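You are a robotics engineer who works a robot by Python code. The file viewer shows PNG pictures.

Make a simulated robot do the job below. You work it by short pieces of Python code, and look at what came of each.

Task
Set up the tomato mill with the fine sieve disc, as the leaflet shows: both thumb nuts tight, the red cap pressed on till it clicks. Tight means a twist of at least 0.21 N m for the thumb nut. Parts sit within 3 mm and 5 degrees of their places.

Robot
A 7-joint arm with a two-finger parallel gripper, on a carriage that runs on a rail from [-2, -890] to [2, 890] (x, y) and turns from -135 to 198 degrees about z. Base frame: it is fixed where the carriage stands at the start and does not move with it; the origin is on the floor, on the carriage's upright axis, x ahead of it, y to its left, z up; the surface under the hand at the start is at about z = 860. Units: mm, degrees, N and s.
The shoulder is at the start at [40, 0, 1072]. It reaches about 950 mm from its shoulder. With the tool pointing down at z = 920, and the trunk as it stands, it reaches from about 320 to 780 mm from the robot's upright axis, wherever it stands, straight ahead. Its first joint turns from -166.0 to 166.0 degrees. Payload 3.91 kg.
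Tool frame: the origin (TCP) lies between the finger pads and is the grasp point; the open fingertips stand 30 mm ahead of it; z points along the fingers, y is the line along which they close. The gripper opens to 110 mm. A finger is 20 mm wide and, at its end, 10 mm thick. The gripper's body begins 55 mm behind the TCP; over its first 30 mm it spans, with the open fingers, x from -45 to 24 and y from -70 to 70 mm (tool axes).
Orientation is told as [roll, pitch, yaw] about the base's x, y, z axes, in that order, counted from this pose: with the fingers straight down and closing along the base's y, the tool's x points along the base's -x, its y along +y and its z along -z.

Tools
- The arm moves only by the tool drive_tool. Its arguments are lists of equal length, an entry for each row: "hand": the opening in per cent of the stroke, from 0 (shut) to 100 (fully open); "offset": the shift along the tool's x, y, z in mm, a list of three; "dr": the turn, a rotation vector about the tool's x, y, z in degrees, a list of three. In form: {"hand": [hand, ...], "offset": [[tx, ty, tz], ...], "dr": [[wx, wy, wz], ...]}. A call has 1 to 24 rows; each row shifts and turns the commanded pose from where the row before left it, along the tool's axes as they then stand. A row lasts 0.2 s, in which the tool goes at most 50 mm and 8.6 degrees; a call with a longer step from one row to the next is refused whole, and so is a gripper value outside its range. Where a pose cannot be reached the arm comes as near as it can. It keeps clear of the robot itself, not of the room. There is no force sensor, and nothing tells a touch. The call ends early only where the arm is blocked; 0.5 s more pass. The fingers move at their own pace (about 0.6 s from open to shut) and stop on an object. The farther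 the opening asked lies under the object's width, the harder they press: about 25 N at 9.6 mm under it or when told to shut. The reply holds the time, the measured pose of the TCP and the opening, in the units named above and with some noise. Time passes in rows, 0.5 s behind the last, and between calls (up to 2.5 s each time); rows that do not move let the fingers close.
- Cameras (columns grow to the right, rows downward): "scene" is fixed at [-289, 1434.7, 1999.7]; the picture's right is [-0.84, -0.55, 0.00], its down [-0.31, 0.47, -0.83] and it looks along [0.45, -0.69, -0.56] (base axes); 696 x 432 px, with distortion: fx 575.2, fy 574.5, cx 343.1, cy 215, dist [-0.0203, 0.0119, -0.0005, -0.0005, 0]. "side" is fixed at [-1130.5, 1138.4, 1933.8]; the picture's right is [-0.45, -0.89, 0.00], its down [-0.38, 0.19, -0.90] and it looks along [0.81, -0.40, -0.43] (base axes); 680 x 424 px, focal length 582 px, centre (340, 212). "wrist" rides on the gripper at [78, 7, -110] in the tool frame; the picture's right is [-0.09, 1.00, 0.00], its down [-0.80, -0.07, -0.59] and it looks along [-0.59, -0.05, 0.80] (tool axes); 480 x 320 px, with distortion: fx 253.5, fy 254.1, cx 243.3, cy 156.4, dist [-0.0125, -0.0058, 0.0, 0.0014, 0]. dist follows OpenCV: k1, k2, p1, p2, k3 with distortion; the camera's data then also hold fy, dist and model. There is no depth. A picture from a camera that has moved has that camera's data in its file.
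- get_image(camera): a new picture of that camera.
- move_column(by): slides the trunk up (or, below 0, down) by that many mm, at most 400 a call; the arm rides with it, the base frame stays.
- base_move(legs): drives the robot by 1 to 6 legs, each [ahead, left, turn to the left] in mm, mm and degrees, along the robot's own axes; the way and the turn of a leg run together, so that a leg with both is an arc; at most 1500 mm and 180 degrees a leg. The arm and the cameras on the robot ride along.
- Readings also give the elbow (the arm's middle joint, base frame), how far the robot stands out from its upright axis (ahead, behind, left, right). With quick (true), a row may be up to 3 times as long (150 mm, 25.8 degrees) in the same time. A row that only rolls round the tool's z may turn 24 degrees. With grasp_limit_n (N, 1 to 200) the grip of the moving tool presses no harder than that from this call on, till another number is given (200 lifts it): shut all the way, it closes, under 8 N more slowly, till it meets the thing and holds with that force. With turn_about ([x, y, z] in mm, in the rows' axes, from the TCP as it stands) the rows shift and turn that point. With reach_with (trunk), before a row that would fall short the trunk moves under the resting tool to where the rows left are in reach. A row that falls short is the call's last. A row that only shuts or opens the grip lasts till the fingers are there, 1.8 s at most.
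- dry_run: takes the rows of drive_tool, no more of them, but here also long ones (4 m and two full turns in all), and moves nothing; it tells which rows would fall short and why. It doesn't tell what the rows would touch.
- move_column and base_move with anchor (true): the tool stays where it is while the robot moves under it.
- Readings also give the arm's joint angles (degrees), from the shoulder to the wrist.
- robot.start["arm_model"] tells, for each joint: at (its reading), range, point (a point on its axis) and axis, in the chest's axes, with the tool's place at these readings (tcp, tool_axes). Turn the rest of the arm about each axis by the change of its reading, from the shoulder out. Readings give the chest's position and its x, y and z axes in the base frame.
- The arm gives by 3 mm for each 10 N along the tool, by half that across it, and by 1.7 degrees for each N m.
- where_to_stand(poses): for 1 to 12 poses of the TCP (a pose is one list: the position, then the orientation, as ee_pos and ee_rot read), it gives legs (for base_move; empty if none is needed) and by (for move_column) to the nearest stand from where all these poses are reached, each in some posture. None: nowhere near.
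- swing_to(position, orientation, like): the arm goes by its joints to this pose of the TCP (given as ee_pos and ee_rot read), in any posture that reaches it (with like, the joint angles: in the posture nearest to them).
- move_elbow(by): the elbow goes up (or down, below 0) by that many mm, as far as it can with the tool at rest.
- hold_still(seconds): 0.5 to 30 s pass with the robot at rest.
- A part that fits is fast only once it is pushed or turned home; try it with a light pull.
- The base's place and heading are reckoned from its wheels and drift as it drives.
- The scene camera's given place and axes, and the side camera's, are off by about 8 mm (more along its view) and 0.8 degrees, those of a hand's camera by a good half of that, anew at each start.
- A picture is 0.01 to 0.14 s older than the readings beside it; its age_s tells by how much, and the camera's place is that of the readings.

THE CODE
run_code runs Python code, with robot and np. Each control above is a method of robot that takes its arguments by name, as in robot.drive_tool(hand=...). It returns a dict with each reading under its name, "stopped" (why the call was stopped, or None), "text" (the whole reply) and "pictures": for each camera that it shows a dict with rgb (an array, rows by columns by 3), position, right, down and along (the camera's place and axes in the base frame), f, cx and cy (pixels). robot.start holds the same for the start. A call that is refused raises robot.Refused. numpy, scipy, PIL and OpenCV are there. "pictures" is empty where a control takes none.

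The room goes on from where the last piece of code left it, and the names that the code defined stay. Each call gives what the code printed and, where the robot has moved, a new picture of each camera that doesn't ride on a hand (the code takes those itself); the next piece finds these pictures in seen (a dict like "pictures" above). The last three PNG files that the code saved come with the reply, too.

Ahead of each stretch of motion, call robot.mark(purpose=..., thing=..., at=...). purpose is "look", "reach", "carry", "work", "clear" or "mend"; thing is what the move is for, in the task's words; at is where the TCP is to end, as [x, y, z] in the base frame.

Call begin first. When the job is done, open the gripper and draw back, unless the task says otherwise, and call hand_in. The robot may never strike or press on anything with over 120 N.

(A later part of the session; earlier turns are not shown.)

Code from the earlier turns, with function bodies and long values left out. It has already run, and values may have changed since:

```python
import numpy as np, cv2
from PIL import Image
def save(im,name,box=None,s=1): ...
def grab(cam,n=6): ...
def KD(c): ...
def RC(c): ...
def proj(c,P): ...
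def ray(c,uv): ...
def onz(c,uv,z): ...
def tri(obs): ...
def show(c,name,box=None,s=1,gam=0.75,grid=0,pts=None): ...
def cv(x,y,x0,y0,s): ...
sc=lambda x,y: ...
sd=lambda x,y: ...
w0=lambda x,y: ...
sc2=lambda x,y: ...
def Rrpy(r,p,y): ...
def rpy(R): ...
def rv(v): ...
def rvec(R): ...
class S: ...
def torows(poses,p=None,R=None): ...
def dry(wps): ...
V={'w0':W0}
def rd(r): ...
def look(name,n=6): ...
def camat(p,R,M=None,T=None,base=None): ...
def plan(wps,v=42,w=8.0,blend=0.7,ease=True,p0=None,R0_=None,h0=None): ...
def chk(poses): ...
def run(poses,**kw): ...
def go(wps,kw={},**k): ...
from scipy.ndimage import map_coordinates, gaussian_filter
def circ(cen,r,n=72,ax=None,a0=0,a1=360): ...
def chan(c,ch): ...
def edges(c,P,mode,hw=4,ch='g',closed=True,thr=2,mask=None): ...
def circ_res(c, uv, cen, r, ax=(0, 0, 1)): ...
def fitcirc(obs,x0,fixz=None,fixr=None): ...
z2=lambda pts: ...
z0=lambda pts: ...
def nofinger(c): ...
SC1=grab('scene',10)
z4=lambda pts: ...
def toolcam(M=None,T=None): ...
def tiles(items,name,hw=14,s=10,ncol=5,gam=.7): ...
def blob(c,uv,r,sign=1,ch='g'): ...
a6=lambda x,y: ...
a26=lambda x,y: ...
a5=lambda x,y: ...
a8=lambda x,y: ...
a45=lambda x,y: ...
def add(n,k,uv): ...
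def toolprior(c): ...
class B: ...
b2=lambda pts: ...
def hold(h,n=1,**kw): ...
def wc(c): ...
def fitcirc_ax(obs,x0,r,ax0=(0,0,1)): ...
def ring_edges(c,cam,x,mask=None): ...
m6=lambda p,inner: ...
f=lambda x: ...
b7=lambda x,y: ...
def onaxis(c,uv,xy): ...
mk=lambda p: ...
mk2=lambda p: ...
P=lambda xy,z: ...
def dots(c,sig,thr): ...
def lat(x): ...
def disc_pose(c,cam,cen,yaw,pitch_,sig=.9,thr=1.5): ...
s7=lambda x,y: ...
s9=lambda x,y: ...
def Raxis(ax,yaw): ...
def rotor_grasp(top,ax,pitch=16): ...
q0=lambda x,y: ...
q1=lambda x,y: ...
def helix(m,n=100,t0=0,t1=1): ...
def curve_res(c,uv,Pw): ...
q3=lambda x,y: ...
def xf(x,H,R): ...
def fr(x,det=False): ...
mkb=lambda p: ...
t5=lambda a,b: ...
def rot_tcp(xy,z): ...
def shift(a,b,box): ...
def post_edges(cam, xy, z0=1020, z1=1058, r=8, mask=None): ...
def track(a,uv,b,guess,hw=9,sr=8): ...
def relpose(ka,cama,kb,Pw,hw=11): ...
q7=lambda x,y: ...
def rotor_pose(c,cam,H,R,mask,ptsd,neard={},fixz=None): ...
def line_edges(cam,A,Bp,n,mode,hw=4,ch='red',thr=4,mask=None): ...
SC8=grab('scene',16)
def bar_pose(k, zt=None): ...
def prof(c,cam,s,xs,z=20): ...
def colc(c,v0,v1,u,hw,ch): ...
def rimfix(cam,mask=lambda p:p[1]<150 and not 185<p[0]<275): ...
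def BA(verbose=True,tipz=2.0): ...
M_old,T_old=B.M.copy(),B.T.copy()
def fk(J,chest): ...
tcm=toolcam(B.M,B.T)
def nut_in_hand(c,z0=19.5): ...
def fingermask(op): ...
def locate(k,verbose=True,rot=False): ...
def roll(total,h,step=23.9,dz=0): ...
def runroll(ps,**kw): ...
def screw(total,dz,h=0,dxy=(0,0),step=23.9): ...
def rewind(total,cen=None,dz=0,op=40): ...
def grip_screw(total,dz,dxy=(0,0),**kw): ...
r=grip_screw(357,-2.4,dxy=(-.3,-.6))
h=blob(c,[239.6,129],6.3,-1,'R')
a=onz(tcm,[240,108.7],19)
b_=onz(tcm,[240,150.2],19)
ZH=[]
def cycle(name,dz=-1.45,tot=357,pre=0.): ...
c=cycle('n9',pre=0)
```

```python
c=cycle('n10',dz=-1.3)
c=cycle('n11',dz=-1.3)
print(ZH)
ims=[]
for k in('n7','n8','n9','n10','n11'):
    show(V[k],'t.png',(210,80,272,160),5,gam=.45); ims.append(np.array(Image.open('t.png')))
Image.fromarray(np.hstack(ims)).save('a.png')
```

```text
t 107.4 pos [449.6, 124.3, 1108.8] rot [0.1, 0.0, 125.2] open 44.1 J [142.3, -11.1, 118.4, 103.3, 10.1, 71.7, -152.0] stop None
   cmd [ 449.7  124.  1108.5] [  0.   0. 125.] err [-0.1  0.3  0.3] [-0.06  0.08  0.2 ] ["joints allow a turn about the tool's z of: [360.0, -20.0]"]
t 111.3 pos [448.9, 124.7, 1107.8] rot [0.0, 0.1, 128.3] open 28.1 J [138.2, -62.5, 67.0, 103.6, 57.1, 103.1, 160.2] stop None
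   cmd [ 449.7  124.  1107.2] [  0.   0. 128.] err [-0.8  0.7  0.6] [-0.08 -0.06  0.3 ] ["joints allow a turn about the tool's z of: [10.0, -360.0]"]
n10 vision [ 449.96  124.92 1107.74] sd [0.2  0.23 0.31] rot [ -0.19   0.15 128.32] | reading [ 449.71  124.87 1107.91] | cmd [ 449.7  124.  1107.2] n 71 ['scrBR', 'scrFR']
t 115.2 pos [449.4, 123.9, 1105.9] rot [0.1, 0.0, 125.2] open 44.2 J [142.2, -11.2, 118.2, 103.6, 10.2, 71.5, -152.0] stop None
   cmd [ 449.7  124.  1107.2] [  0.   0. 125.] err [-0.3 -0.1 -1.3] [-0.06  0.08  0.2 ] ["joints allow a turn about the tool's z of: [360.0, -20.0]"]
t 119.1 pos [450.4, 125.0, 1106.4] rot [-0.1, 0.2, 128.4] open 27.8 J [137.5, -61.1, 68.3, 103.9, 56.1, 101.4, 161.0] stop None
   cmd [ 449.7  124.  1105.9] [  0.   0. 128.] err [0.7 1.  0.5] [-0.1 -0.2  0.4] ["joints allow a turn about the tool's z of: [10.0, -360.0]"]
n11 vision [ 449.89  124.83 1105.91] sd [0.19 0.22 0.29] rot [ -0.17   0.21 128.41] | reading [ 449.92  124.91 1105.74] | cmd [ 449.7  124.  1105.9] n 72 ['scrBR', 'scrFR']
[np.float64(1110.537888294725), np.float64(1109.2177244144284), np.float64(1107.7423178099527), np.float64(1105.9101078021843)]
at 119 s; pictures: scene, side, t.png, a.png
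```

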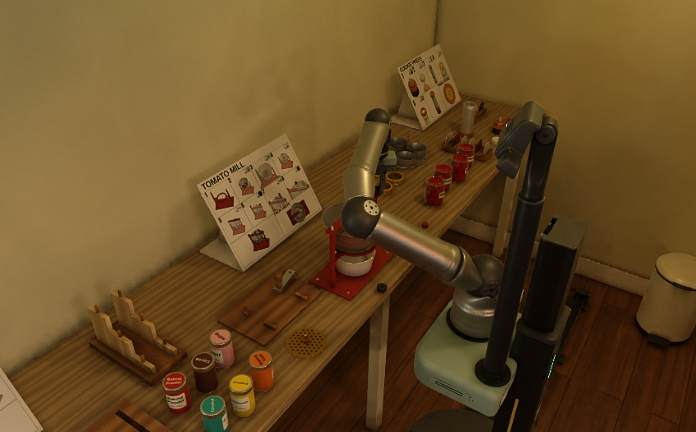

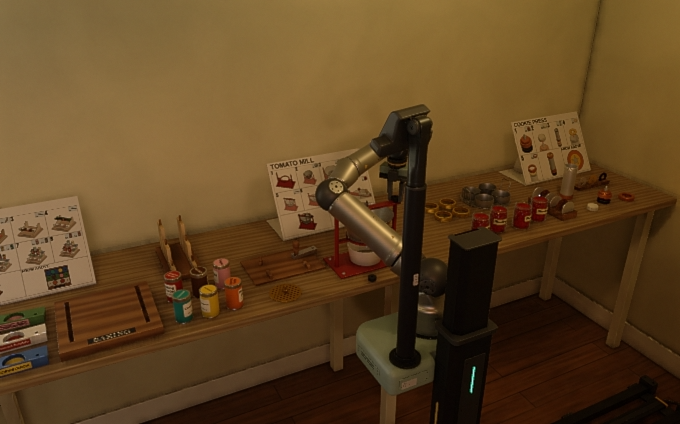

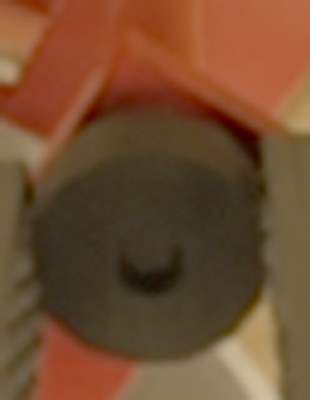

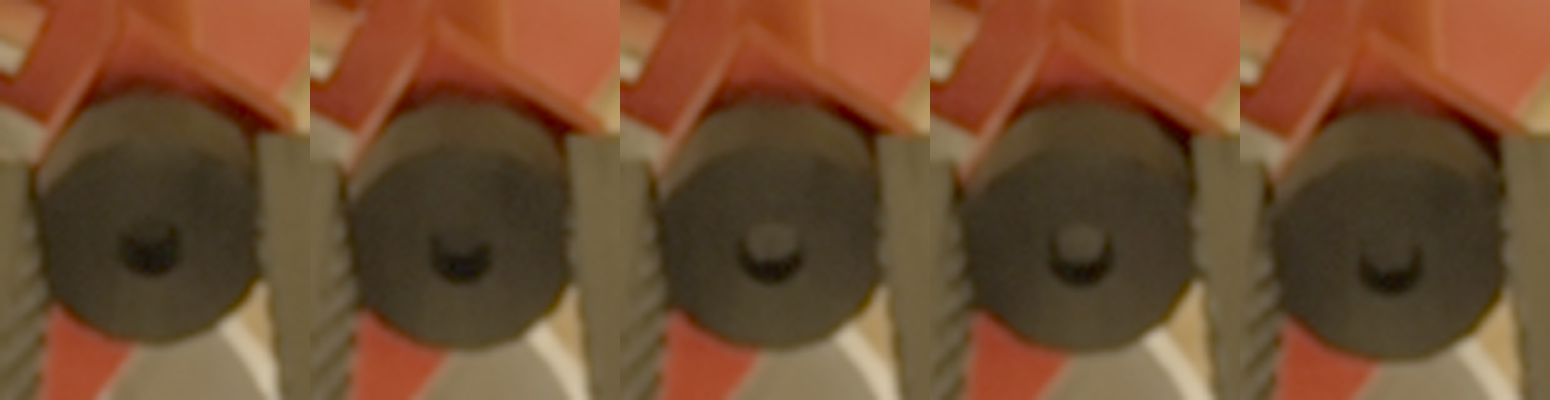

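```python
SD9=grab('side',24); SC9=grab('scene',16)
cs=B.cam['SD']
show(SD9,'a.png',(380,180,410,215),26,grid=5,gam=.55,pts=np.r_[proj(cs,circ([450.3,124.5,1090.7],14.7,24)),proj(cs,circ([450.3,124.5,1073.4],14.7,24))])
show(V['n11'],'b.png',(205,75,285,160),11,grid=10,gam=.5,pts=proj(camat(*V['n11']['loc'],B.M,B.T),np.r_[circ([450.3,124.6,1090.7],14.7,36),circ([450.3,124.6,1073.4],14.7,36),[[450.3+s*14,y,1073.4] for s in(-1,1) for y in range(110,150,3)]]))
```

```text
at 119 s; pictures: a.png, b.png
```

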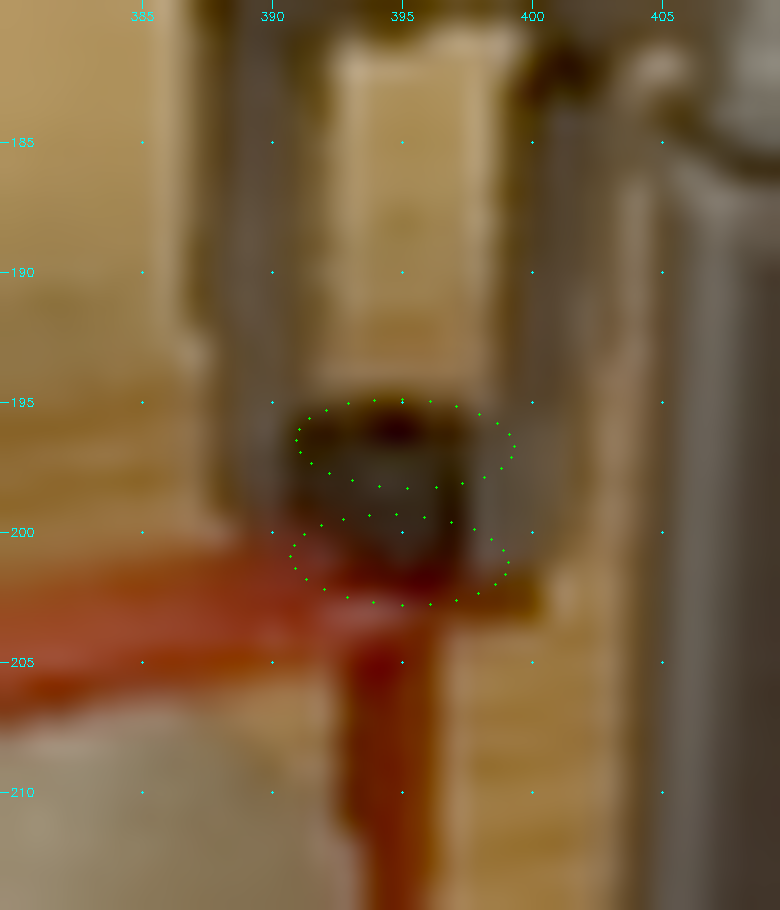

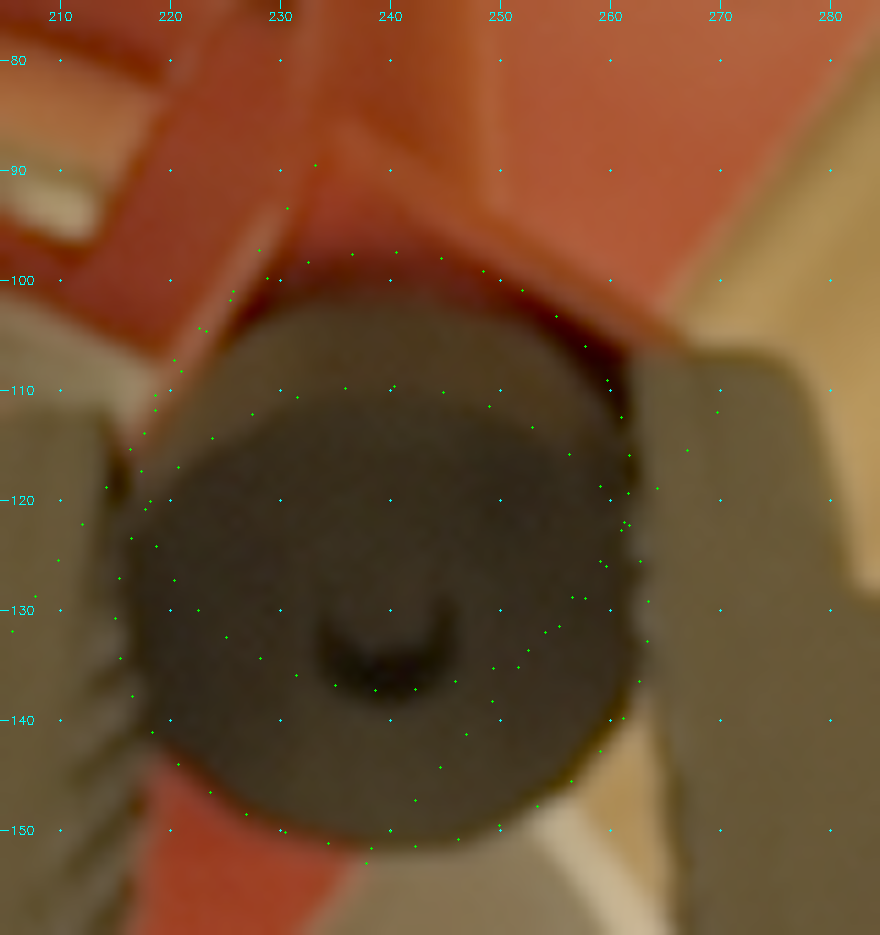

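```python
cs=B.cam['SC']; p,R=B.tool['b2']
pts=np.r_[tuple(proj(cs,circ(p+[0,0,h],r_,36)) for h,r_ in((134,35),(154,35),(175,35)))]
box=[p+R@[x,y,z] for x in(-45,24) for y in(-70,70) for z in(-55,-85)]
show(SC8,'a.png',(322,105,392,195),11,grid=10,gam=.5,pts=np.r_[pts,proj(cs,box)])
p,R=V['n11']['loc']
show(SD9,'b.png',(365,125,420,205),12,grid=10,gam=.5,pts=np.r_[tuple(proj(B.cam['SD'],circ(p+[0,0,h],r_,36)) for h,r_ in((134,35),(154,35),(175,35)))])
show(SC1,'c.png',(380,120,470,210),11,grid=10,gam=.5,pts=np.r_[tuple(proj(cs,circ(B.tool['w4'][0]-h*B.tool['w4'][1][:,2],35,36,ax=-B.tool['w4'][1][:,2])) for h in(134,154,175))])
```

```text
at 119 s; pictures: a.png, b.png, c.png
```

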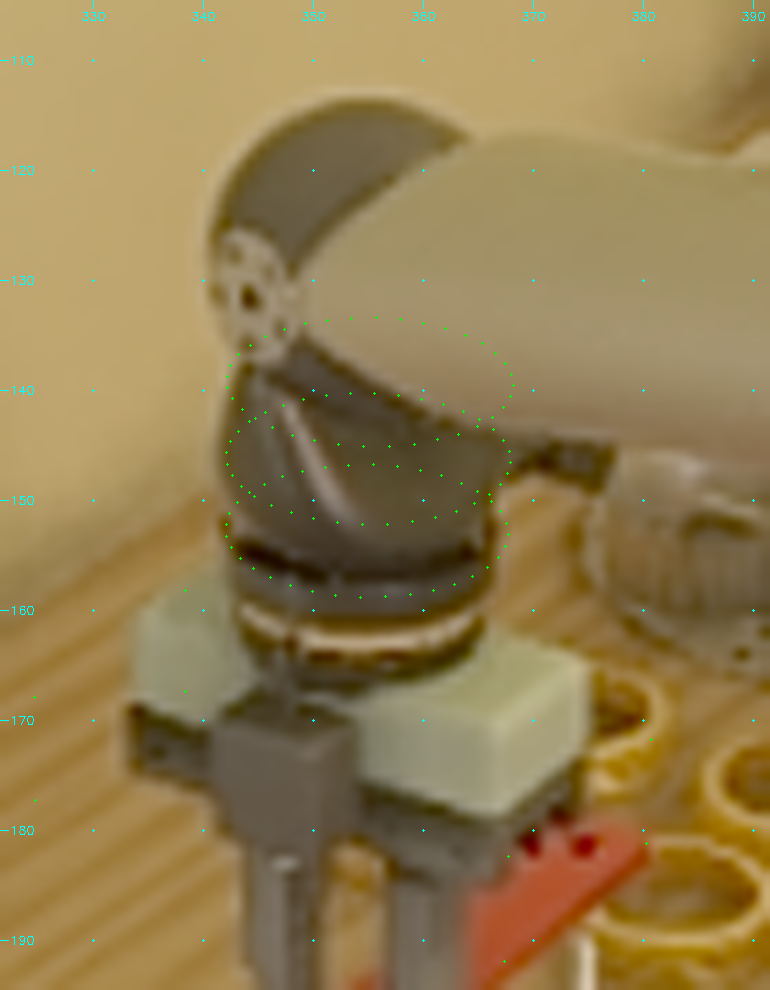

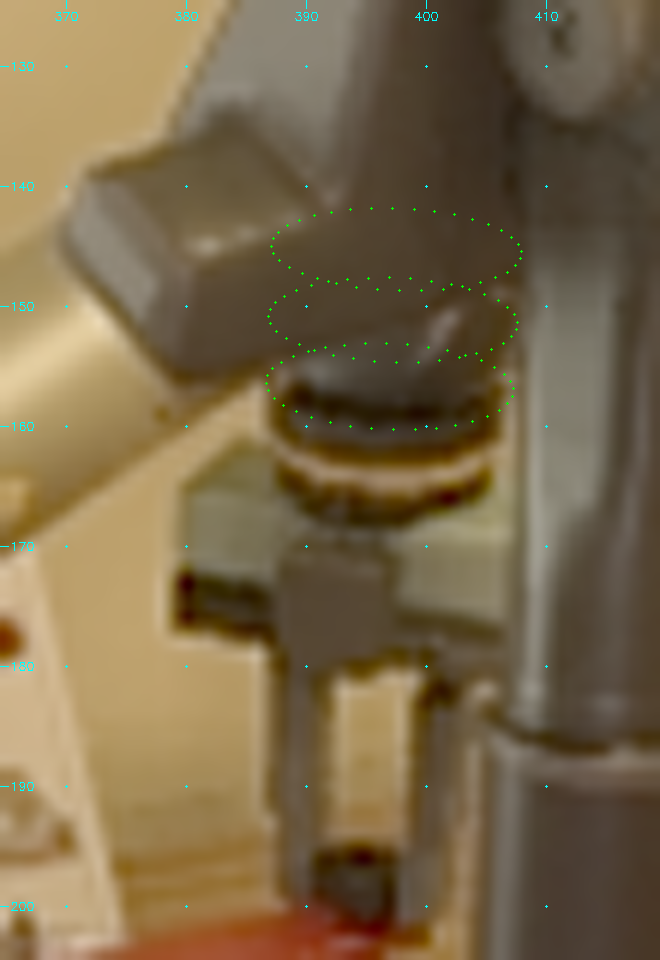

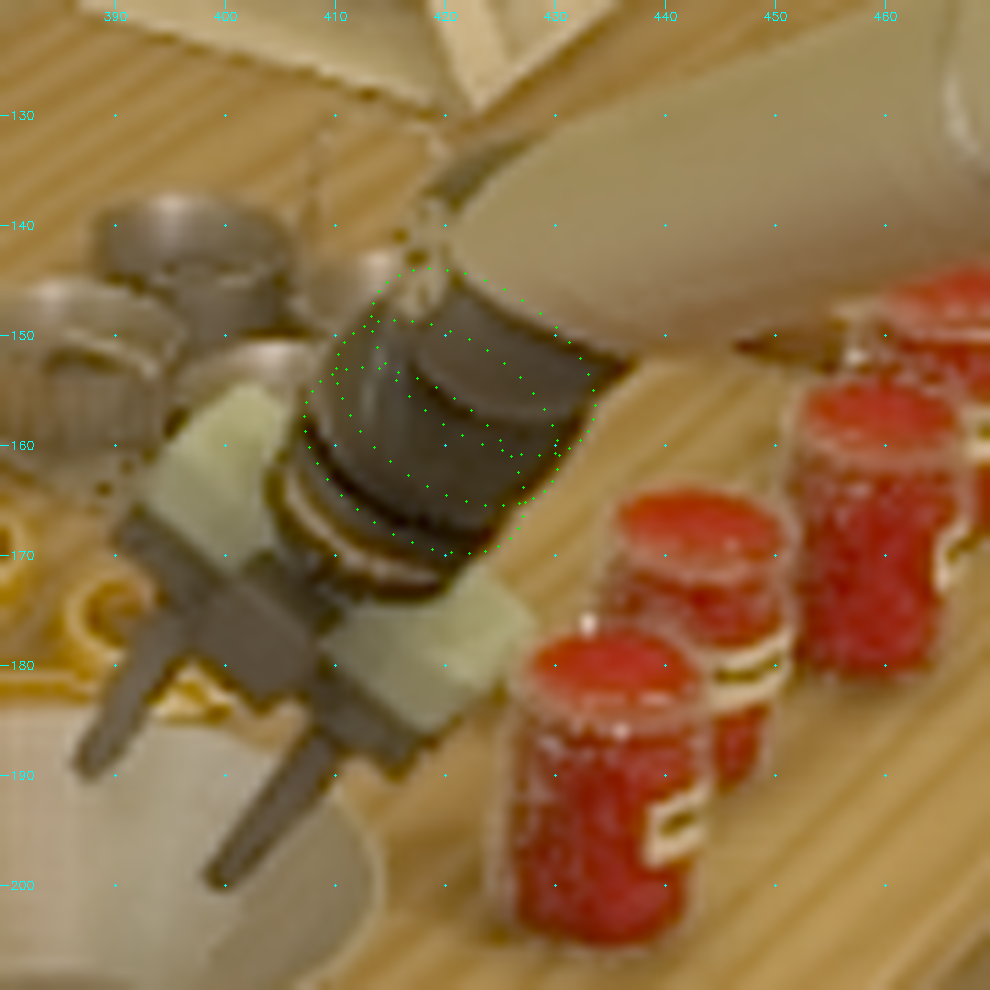

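```python
nf=B.P['nutF'].copy(); u_=np.r_[B.C['rim3'][:2]-nf[:2],0]; u_/=np.linalg.norm(u_); yawF=np.degrees(np.arctan2(u_[1],u_[0])); print(nf,yawF)
Rf0=Rrpy(0,0,yawF); Rf=Rf0@rv([0,-3,0]); print(Rf[:,2])
def rollpath(wps,total,h0,h1,v=42,delay=0):
    """translation along waypoints with a pure roll spread over the rows"""
    ps=plan([(w_[0],S.R,h1)+tuple(w_[1:]) for w_ in wps],v=v,blend=.6,h0=h0)
    n=len(ps); need=int(np.ceil(abs(total)/23.9))+delay
    if need>n:
        X=np.array([S.p]+[q[0] for q in ps]); t=np.linspace(0,n,need+1)[1:]; ps=[(np.array([np.interp(tt,np.arange(n+1),X[:,i]) for i in range(3)]),S.R,h1) for tt in t]; n=need
    return [(q[0],S.R@rv([0,0,total*max(0,i+1-delay)/(n-delay)]),q[2]) for i,q in enumerate(ps)]
p0=S.p.copy(); tot=-((yawF-128)%360); print(tot)
hi=P(nf[:2],1130)-18*u_
robot.mark(purpose='clear',thing='thumb nut',at=(p0+[0,0,45]).tolist())
ps=[(p0,S.R.copy(),42)]+rollpath([(p0+[0,0,45],22),(P([350,250],1160),35),(hi,30)],tot,42,42,delay=1)
print(chk(ps),dry([(q[0],q[1]) for q in ps[2::3]]+[(hi,Rf0),(P(nf[:2],1000)-18*u_,Rf),(P(nf[:2],945)-14*u_,Rf),(P(nf[:2],897),Rf)])['text'])
```

```text
[323.47 283.44 878.68] -18.759959460480264
[ 0.05 -0.02 -1.  ]
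-213.24004053951973
11 rows, max step [34.3 23.7] every row is in reach
True would fall short: row 4 (row 4: the arm would meet the robot's body; short by 4.0 mm and 4.0 degrees; another posture of the arm reaches the last pose; with reach_with the robot looks for a place from which the rows are in reach)
at 119 s; pictures: scene, side
```

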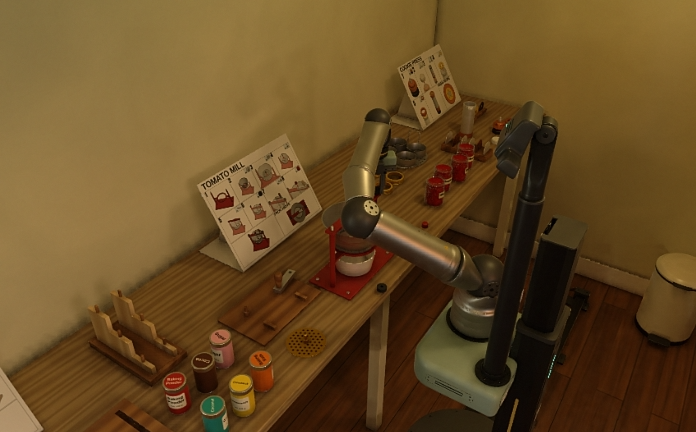

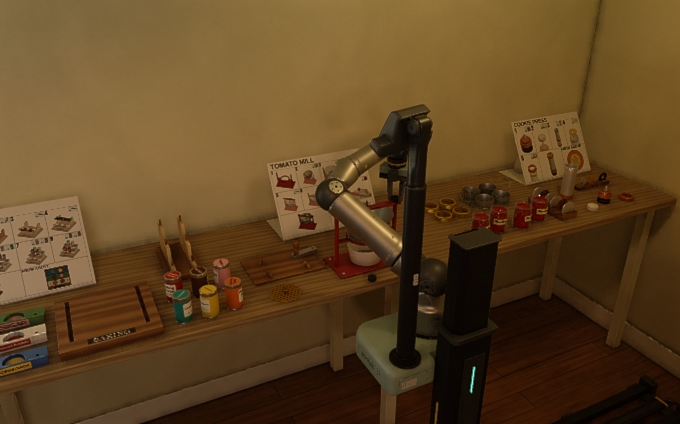

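```python
def tryit(hiz,o1,o2,tilt,side=0):
    t_=np.array([-u_[1],u_[0],0])*side
    Rf=Rf0@rv([0,-tilt,0]); hi=P(nf[:2],hiz)-o1*u_+t_
    ps=[(p0,S.R.copy(),42)]+rollpath([(p0+[0,0,45],22),(P([370,240],1160),35),(hi,30)],tot,42,42,delay=1)
    ps2=plan([(P(nf[:2],1000)-o1*u_+t_,Rf,42,40),(P(nf[:2],945)-o2*u_,Rf,42,30),(P(nf[:2],897),Rf,42,25)],p0=ps[-1][0],R0_=ps[-1][1],h0=42,blend=.4)
    al=ps+ps2; print(hiz,o1,o2,tilt,side,len(al),robot.dry_run(**torows(al[-24:] if len(al)<=24 else al[:12]+al[12::2][:12]))['text'][:260])
for a in[(1130,18,14,3,0),(1130,12,8,3,0),(1130,8,4,3,0),(1130,8,4,3,25),(1130,0,0,2,50)]: tryit(*a)
```

```text
1130 18 14 3 0 19 every row is in reach
1130 12 8 3 0 19 every row is in reach
1130 8 4 3 0 19 every row is in reach
1130 8 4 3 25 19 every row is in reach
1130 0 0 2 50 21 every row is in reach
at 119 s; pictures: scene, side
```

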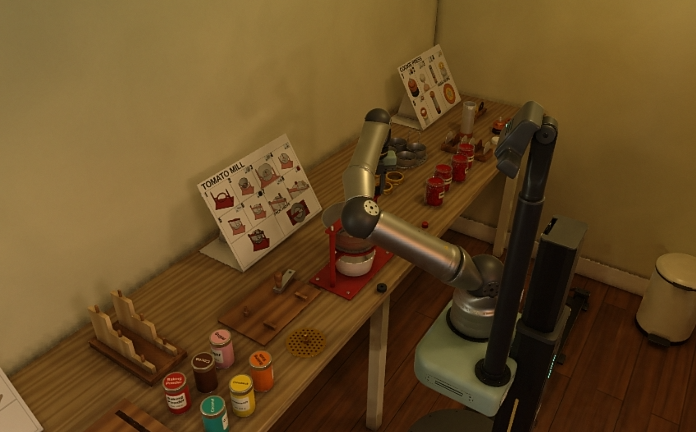

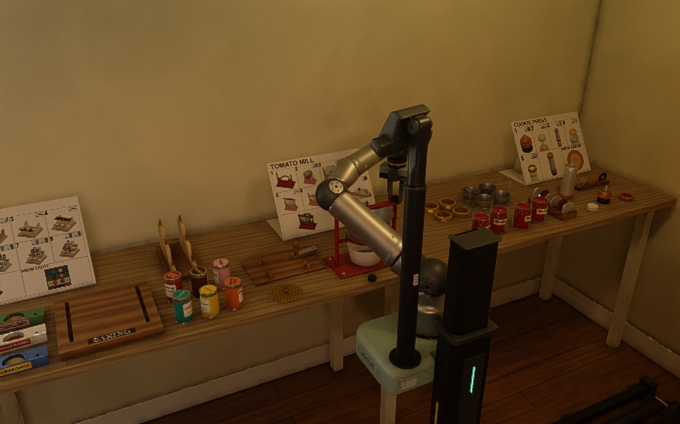

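```python
hi=P(nf[:2],1130)-18*u_
ps=[(p0,S.R.copy(),42)]+rollpath([(p0+[0,0,45],22),(P([370,240],1160),35),(hi,30)],tot,42,42,delay=1)
ps2=plan([(P(nf[:2],1000)-18*u_,Rf,42,40),(P(nf[:2],945)-14*u_,Rf,42,25)],p0=ps[-1][0],R0_=ps[-1][1],h0=42,blend=.4)
robot.mark(purpose='reach',thing='thumb nut',at=[nf[0],nf[1],896])
r=runroll(ps+ps2); print(fk(r['joint angles'],r['chest position']).round()[3:6])
c=look('m0',10); show(c,'a.png',s=2.6,grid=40); show(c,'b.png',(200,70,280,150),12,grid=10,gam=.5)
```

```text
Traceback (most recent call last):
  File "code81", line 6, in <module>
    r=runroll(ps+ps2); print(fk(r['joint angles'],r['chest position']).round()[3:6])
  File "code71", line 8, in runroll
    r=robot.drive_tool(**rows,**kw); S.p,S.R,S.h=ps[-1][0].copy(),ps[-1][1].copy(),ps[-1][2]; rd(r)
Refused: row 3 steps farther than a row can; nothing moved
at 119 s; pictures: scene, side
```

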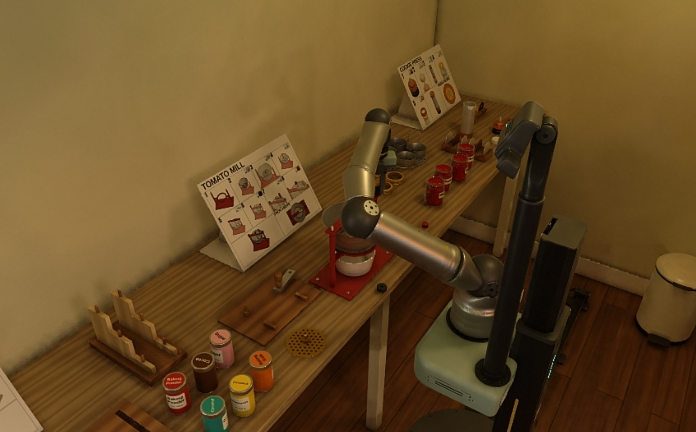

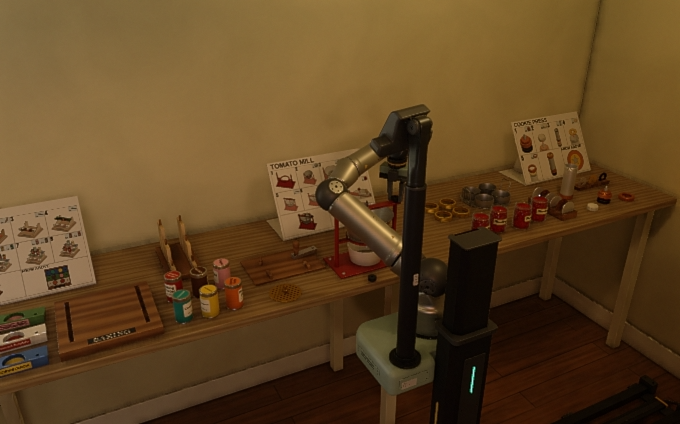

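```python
Rs=S.R.copy(); rz=lambda a:Rs@rv([0,0,a])
wps=[(p0+[0,0,12],rz(-3),42,12),(p0+[0,0,48],rz(-30),42),(P([400,200],1160),rz(-100),42),(P([318,275],1135),rz(-170),42),(P(nf[:2],1040)-18*u_,Rf,42),(P(nf[:2],1000)-18*u_,Rf,42,36),(P(nf[:2],945)-14*u_,Rf,42,25)]
ps=[(p0,Rs,42)]+plan(wps,w=8.5,blend=.5,h0=42)
robot.mark(purpose='reach',thing='thumb nut',at=[nf[0],nf[1],896])
if chk(ps):
    r=run(ps); print(fk(r['joint angles'],r['chest position']).round()[3:6])
    c=look('m0',10); show(c,'a.png',s=2.6,grid=40); show(c,'b.png',(200,70,280,150),12,grid=10,gam=.5)
```

```text
31 rows, max step [29.3  8.5] every row is in reach
t 124.6 pos [312.7, 281.0, 1099.9] rot [0.1, -1.1, -46.4] open 46.0 J [72.9, -39.5, 51.4, 128.0, 30.1, 79.4, 12.0] stop None
   cmd [ 313.82  280.14 1100.66] [  0.26  -1.08 -46.38] err [-1.12  0.86 -0.76] [-0.13  0.1  -0.03]
t 126.5 pos [310.5, 288.7, 943.2] rot [-0.1, -2.6, -19.0] open 46.0 J [81.5, -35.0, 75.5, 145.3, 44.5, 51.2, -20.2] stop None
   cmd [310.21 287.94 945.  ] [  0.    -3.   -18.76] err [ 0.29  0.76 -1.8 ] [ 0.03  0.41 -0.24]
[[  46.  462. 1338.]
 [ 147.  415. 1292.]
 [ 302.  292. 1147.]]
at 126 s; pictures: scene, side, a.png, b.png
```

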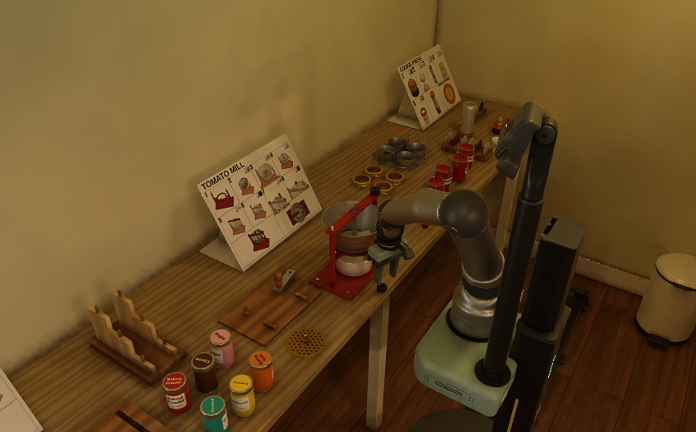

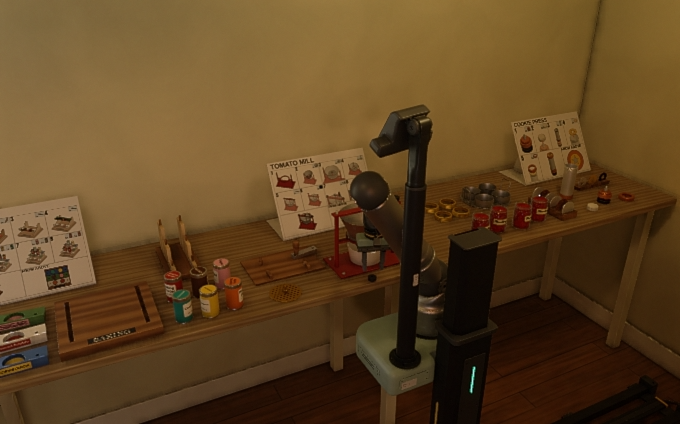

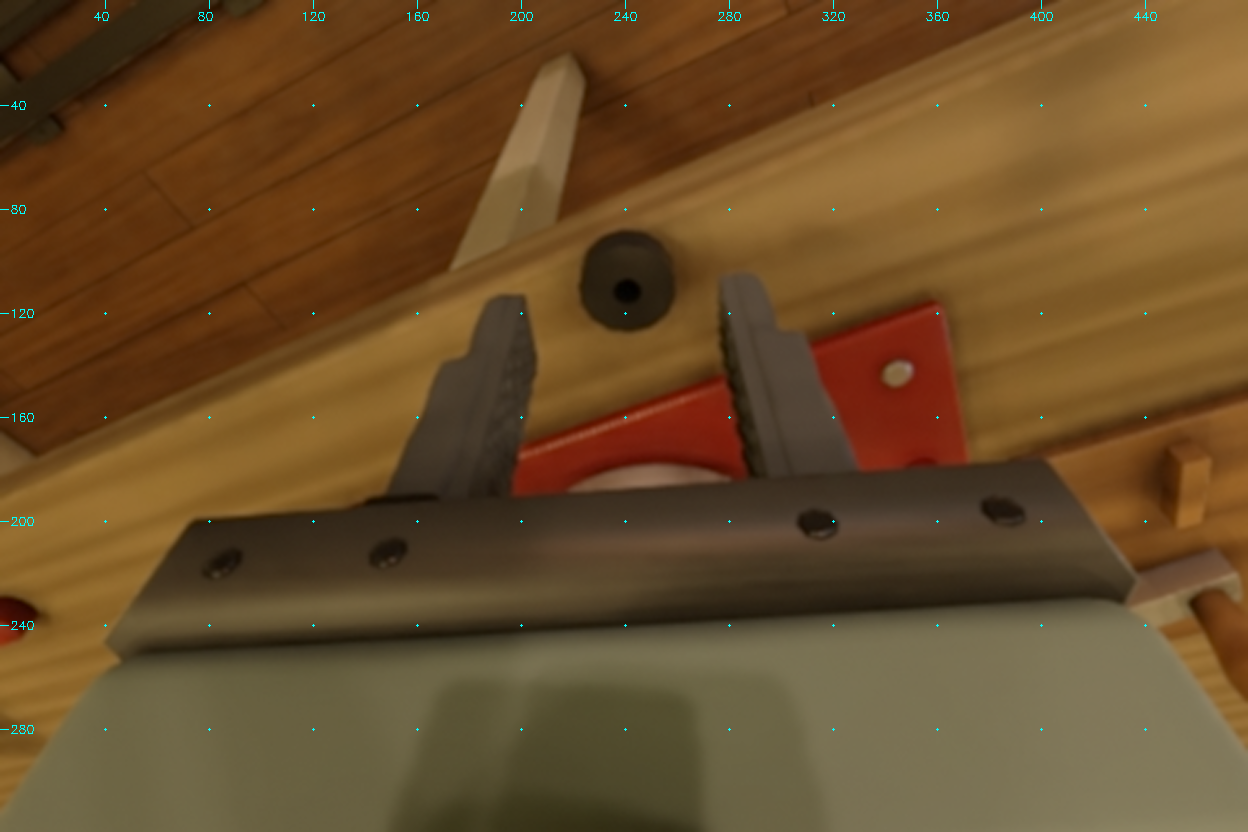

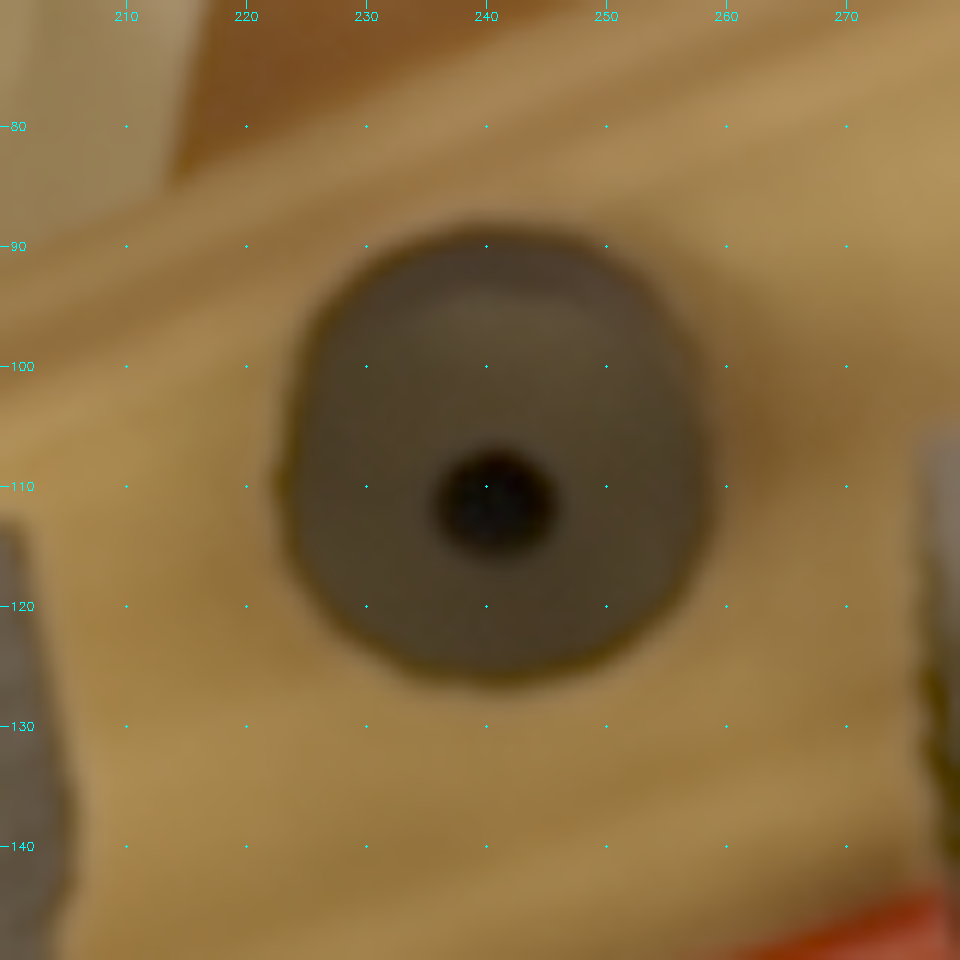

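```python
add('nutF','m0',blob(V['m0'],cv(497,505,200,70,12),4.8,-1,'R')); add('scrFL','m0',blob(V['m0'],a26(898,373),5.5,1,'G'))
BA(False); cm=B.cam['m0']; nf=B.P['nutF'].copy(); print(B.tool['m0'][0],rpy(B.tool['m0'][1]),nf,B.P['nutB'],B.P['scrFL'],B.P['studR'],B.P['studL'],B.P['brC'],B.P['g0'],B.P['g3'])
def sweep(ka,kb,xr,yr,zs):
    X,Y=np.meshgrid(np.arange(*xr,.5),np.arange(*yr,1.)); out=[]
    for z in zs:
        Pq=np.c_[X.ravel(),Y.ravel(),np.full(X.size,z)]; I=[]
        for k in(ka,kb):
            uv=proj(B.cam[k],Pq); g_=np.log(map_coordinates(V[k]['rgbf'].mean(2),[uv[:,1],uv[:,0]],order=1,mode='nearest')).reshape(X.shape); g_=gaussian_filter(g_,(2,2))-gaussian_filter(g_,(6,14)); I.append(g_[4:-4,8:-8].ravel())
        out.append(np.corrcoef(*I)[0,1])
    i=int(np.argmax(out)); return zs[i],round(out[i],2)
zs=np.arange(852,874,.5)
for ka,kb,xr,yr in[('m0','w7',(312,372),(312,345)),('m0','w6',(312,372),(312,370)),('m0','w9',(312,372),(315,370)),('m0','d0',(335,375),(330,395)),('w7','w6',(312,372),(215,255))]: print(ka,kb,sweep(ka,kb,xr,yr,zs))
d=cm['position'][:2]-nf[:2]; d/=np.linalg.norm(d)
e=edges(cm,circ(nf,14.7,48),'+',hw=3,ch='R',thr=3,mask=lambda p:p[1]>106); xx=fitcirc([(cm,e)],np.r_[nf,14.7],fixz=nf[2]); print(xx)
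print('knurl bottom z',onaxis(cm,cv(500,226,200,70,12),nf[:2]+d*xx[0][3])[2],'top near edge z',onaxis(cm,cv(495,287,200,70,12),nf[:2]+d*xx[0][3])[2])
SC10=grab('scene',20); cs=B.cam['SC']
show(SC10,'a.png',(364,182,386,204),36,gam=.45,pts=np.r_[proj(cs,circ([450.3,124.5,1091],14.7,24)),proj(cs,circ([450.3,124.5,1073.4],14.7,24))])
```

```text
mount [-0.2   0.09 -0.39  1.36  2.15 -7.46  9.17 -2.6 ] sd [0.07 0.06 0.06 0.42 0.28 0.97 0.23 1.16] cost 94.11591605878795
[310.32 288.76 943.46] [ -0.11  -2.51 -18.88] [323.56 283.57 878.33] [606.7  148.43 875.71] [395.54 354.79 870.9 ] [ 451.07  124.48 1084.3 ] [ 450.87  353.89 1085.74] [495.65 519.43 888.43] [355.24 568.75 863.78] [428.08 562.3  864.09]
m0 w7 (np.float64(861.0), np.float64(0.78))
m0 w6 (np.float64(861.5), np.float64(0.86))
m0 w9 (np.float64(861.0), np.float64(0.89))
m0 d0 (np.float64(861.0), np.float64(0.93))
w7 w6 (np.float64(860.0), np.float64(1.0))
(array([323.31, 283.65, 878.33,  14.78]), np.float64(0.10660851142189369))
knurl bottom z 867.3645852797895 top near edge z 876.6042579994896
at 126 s; pictures: a.png
```

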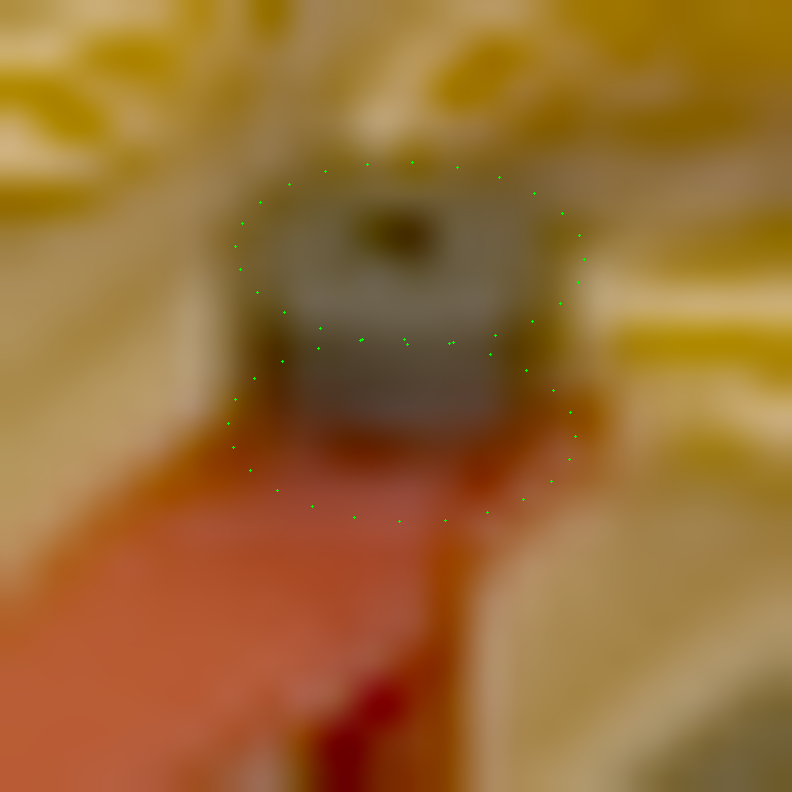

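```python
pm,Rm=B.tool['m0']; dev=pm-S.p; print(dev)
gf=nf-[0,0,4]-23*Rm[:,2]-.7*dev
ps=plan([(gf+[0,0,22]-3*u_,Rf,40,16),(gf,Rf,38,8)],blend=.5)+[(gf,Rf,0)]*3
if chk(ps):
    r=run(ps)
    c=look('m1',8); c['loaded']=True; tcm=toolcam(B.M,B.T); h=blob(c,[239.6,129],6.3,-1,'R'); print(h,onz(tcm,h,19),toolprior(c)[0],rpy(toolprior(c)[1]))
    show(c,'a.png',(200,85,280,165),12,grid=10,gam=.5,pts=np.r_[proj(tcm,circ([0,0,19],14.8,48))])
```

```text
[ 0.1   0.81 -1.54]
9 rows, max step [12.7  0. ] every row is in reach
t 128.8 pos [322.2, 282.6, 897.6] rot [0.1, -2.8, -18.8] open 27.6 J [95.4, -31.3, 92.6, 146.3, 50.7, 41.1, -24.5] stop None
   cmd [322.55 283.37 898.39] [  0.    -3.   -18.76] err [-0.35 -0.77 -0.79] [ 0.16  0.16 -0.03]
[239.71 129.07] [ 0.13  0.07 19.  ] [322.42 282.98 897.95] [  0.    -2.68 -18.85]
at 129 s; pictures: scene, side, a.png
```

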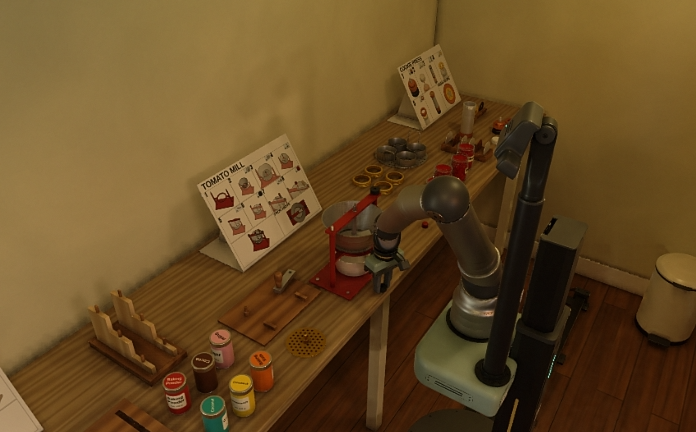

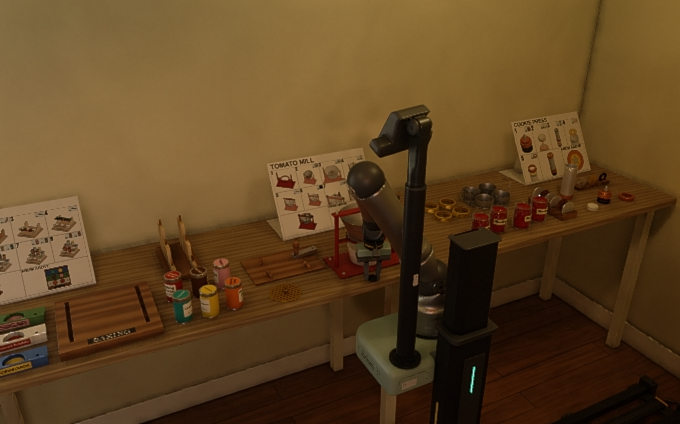

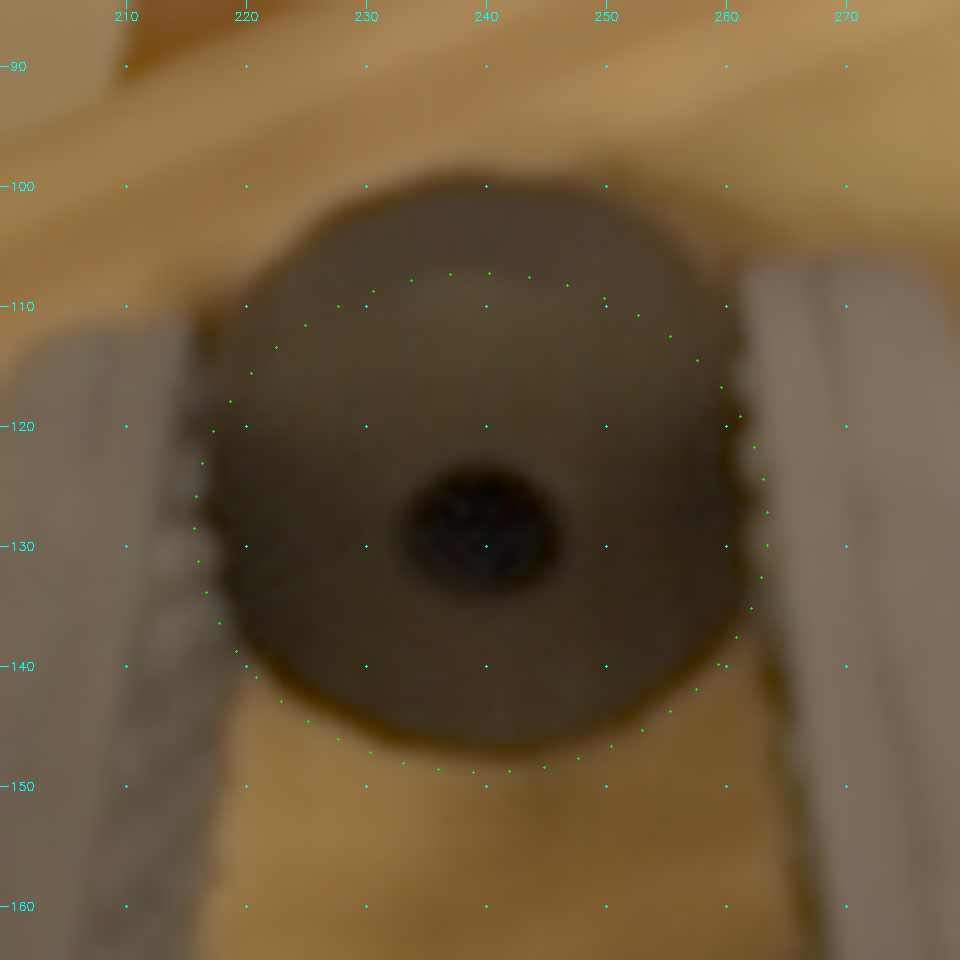

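```python
SL=B.P['studL'].copy(); Rf2=Rrpy(0,0,0)@rv([0,-2.7,0]); nin2=np.array([.3,0,30])
tL=SL-Rf2@nin2
robot.mark(purpose='carry',thing='thumb nut',at=[tL[0],tL[1],1110])
r=go([(gf+[0,0,18]-3*u_,Rf,0,14),(P(nf[:2],948)-15*u_,Rf,0,28),(P(nf[:2],1010)-18*u_,Rf,0,40),(P([325,305],1140),Rrpy(0,-3,-12),0,42),(P([430,350],1175),Rf2,0,40),(P(tL[:2],1172),Rf2,0,18),(P(tL[:2],1160),Rf2,0,10)],blend=.55)
c=look('m2',10); locate('m2'); print(blob(c,[239.6,129],6.3,-1,'R')); show(c,'a.png',s=2.6,grid=40)
cm=camat(*c['loc'],B.M,B.T,c)
show(c,'b.png',(210,62,275,112),16,grid=10,gam=.6,pts=np.r_[proj(cm,circ(SL,3.2,20)),proj(cm,circ(P(SL[:2],1073.4),4.5,20)),proj(cm,[[SL[0]+s*14,y,1073.4] for s in(-1,1) for y in range(330,369,3)])])
```

```text
14 rows, max step [40.1  3.8] every row is in reach
t 132.1 pos [450.1, 354.8, 1159.6] rot [0.0, -2.4, -0.1] open 27.6 J [94.2, -32.7, 79.7, 99.1, 32.9, 85.4, -17.8] stop None
   cmd [ 449.75  353.89 1160.  ] [ 0.  -2.7  0. ] err [ 0.35  0.91 -0.4 ] [ 0.   0.3 -0.1]
m2 vision [ 450.49  354.47 1159.13] sd [0.29 0.18 0.31] rot [-0.04 -2.37 -0.07] | reading [ 450.09  354.08 1159.3 ] | cmd [ 449.75  353.89 1160.  ] n 83 []
[239.28 129.18]
at 132 s; pictures: scene, side, a.png, b.png
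```

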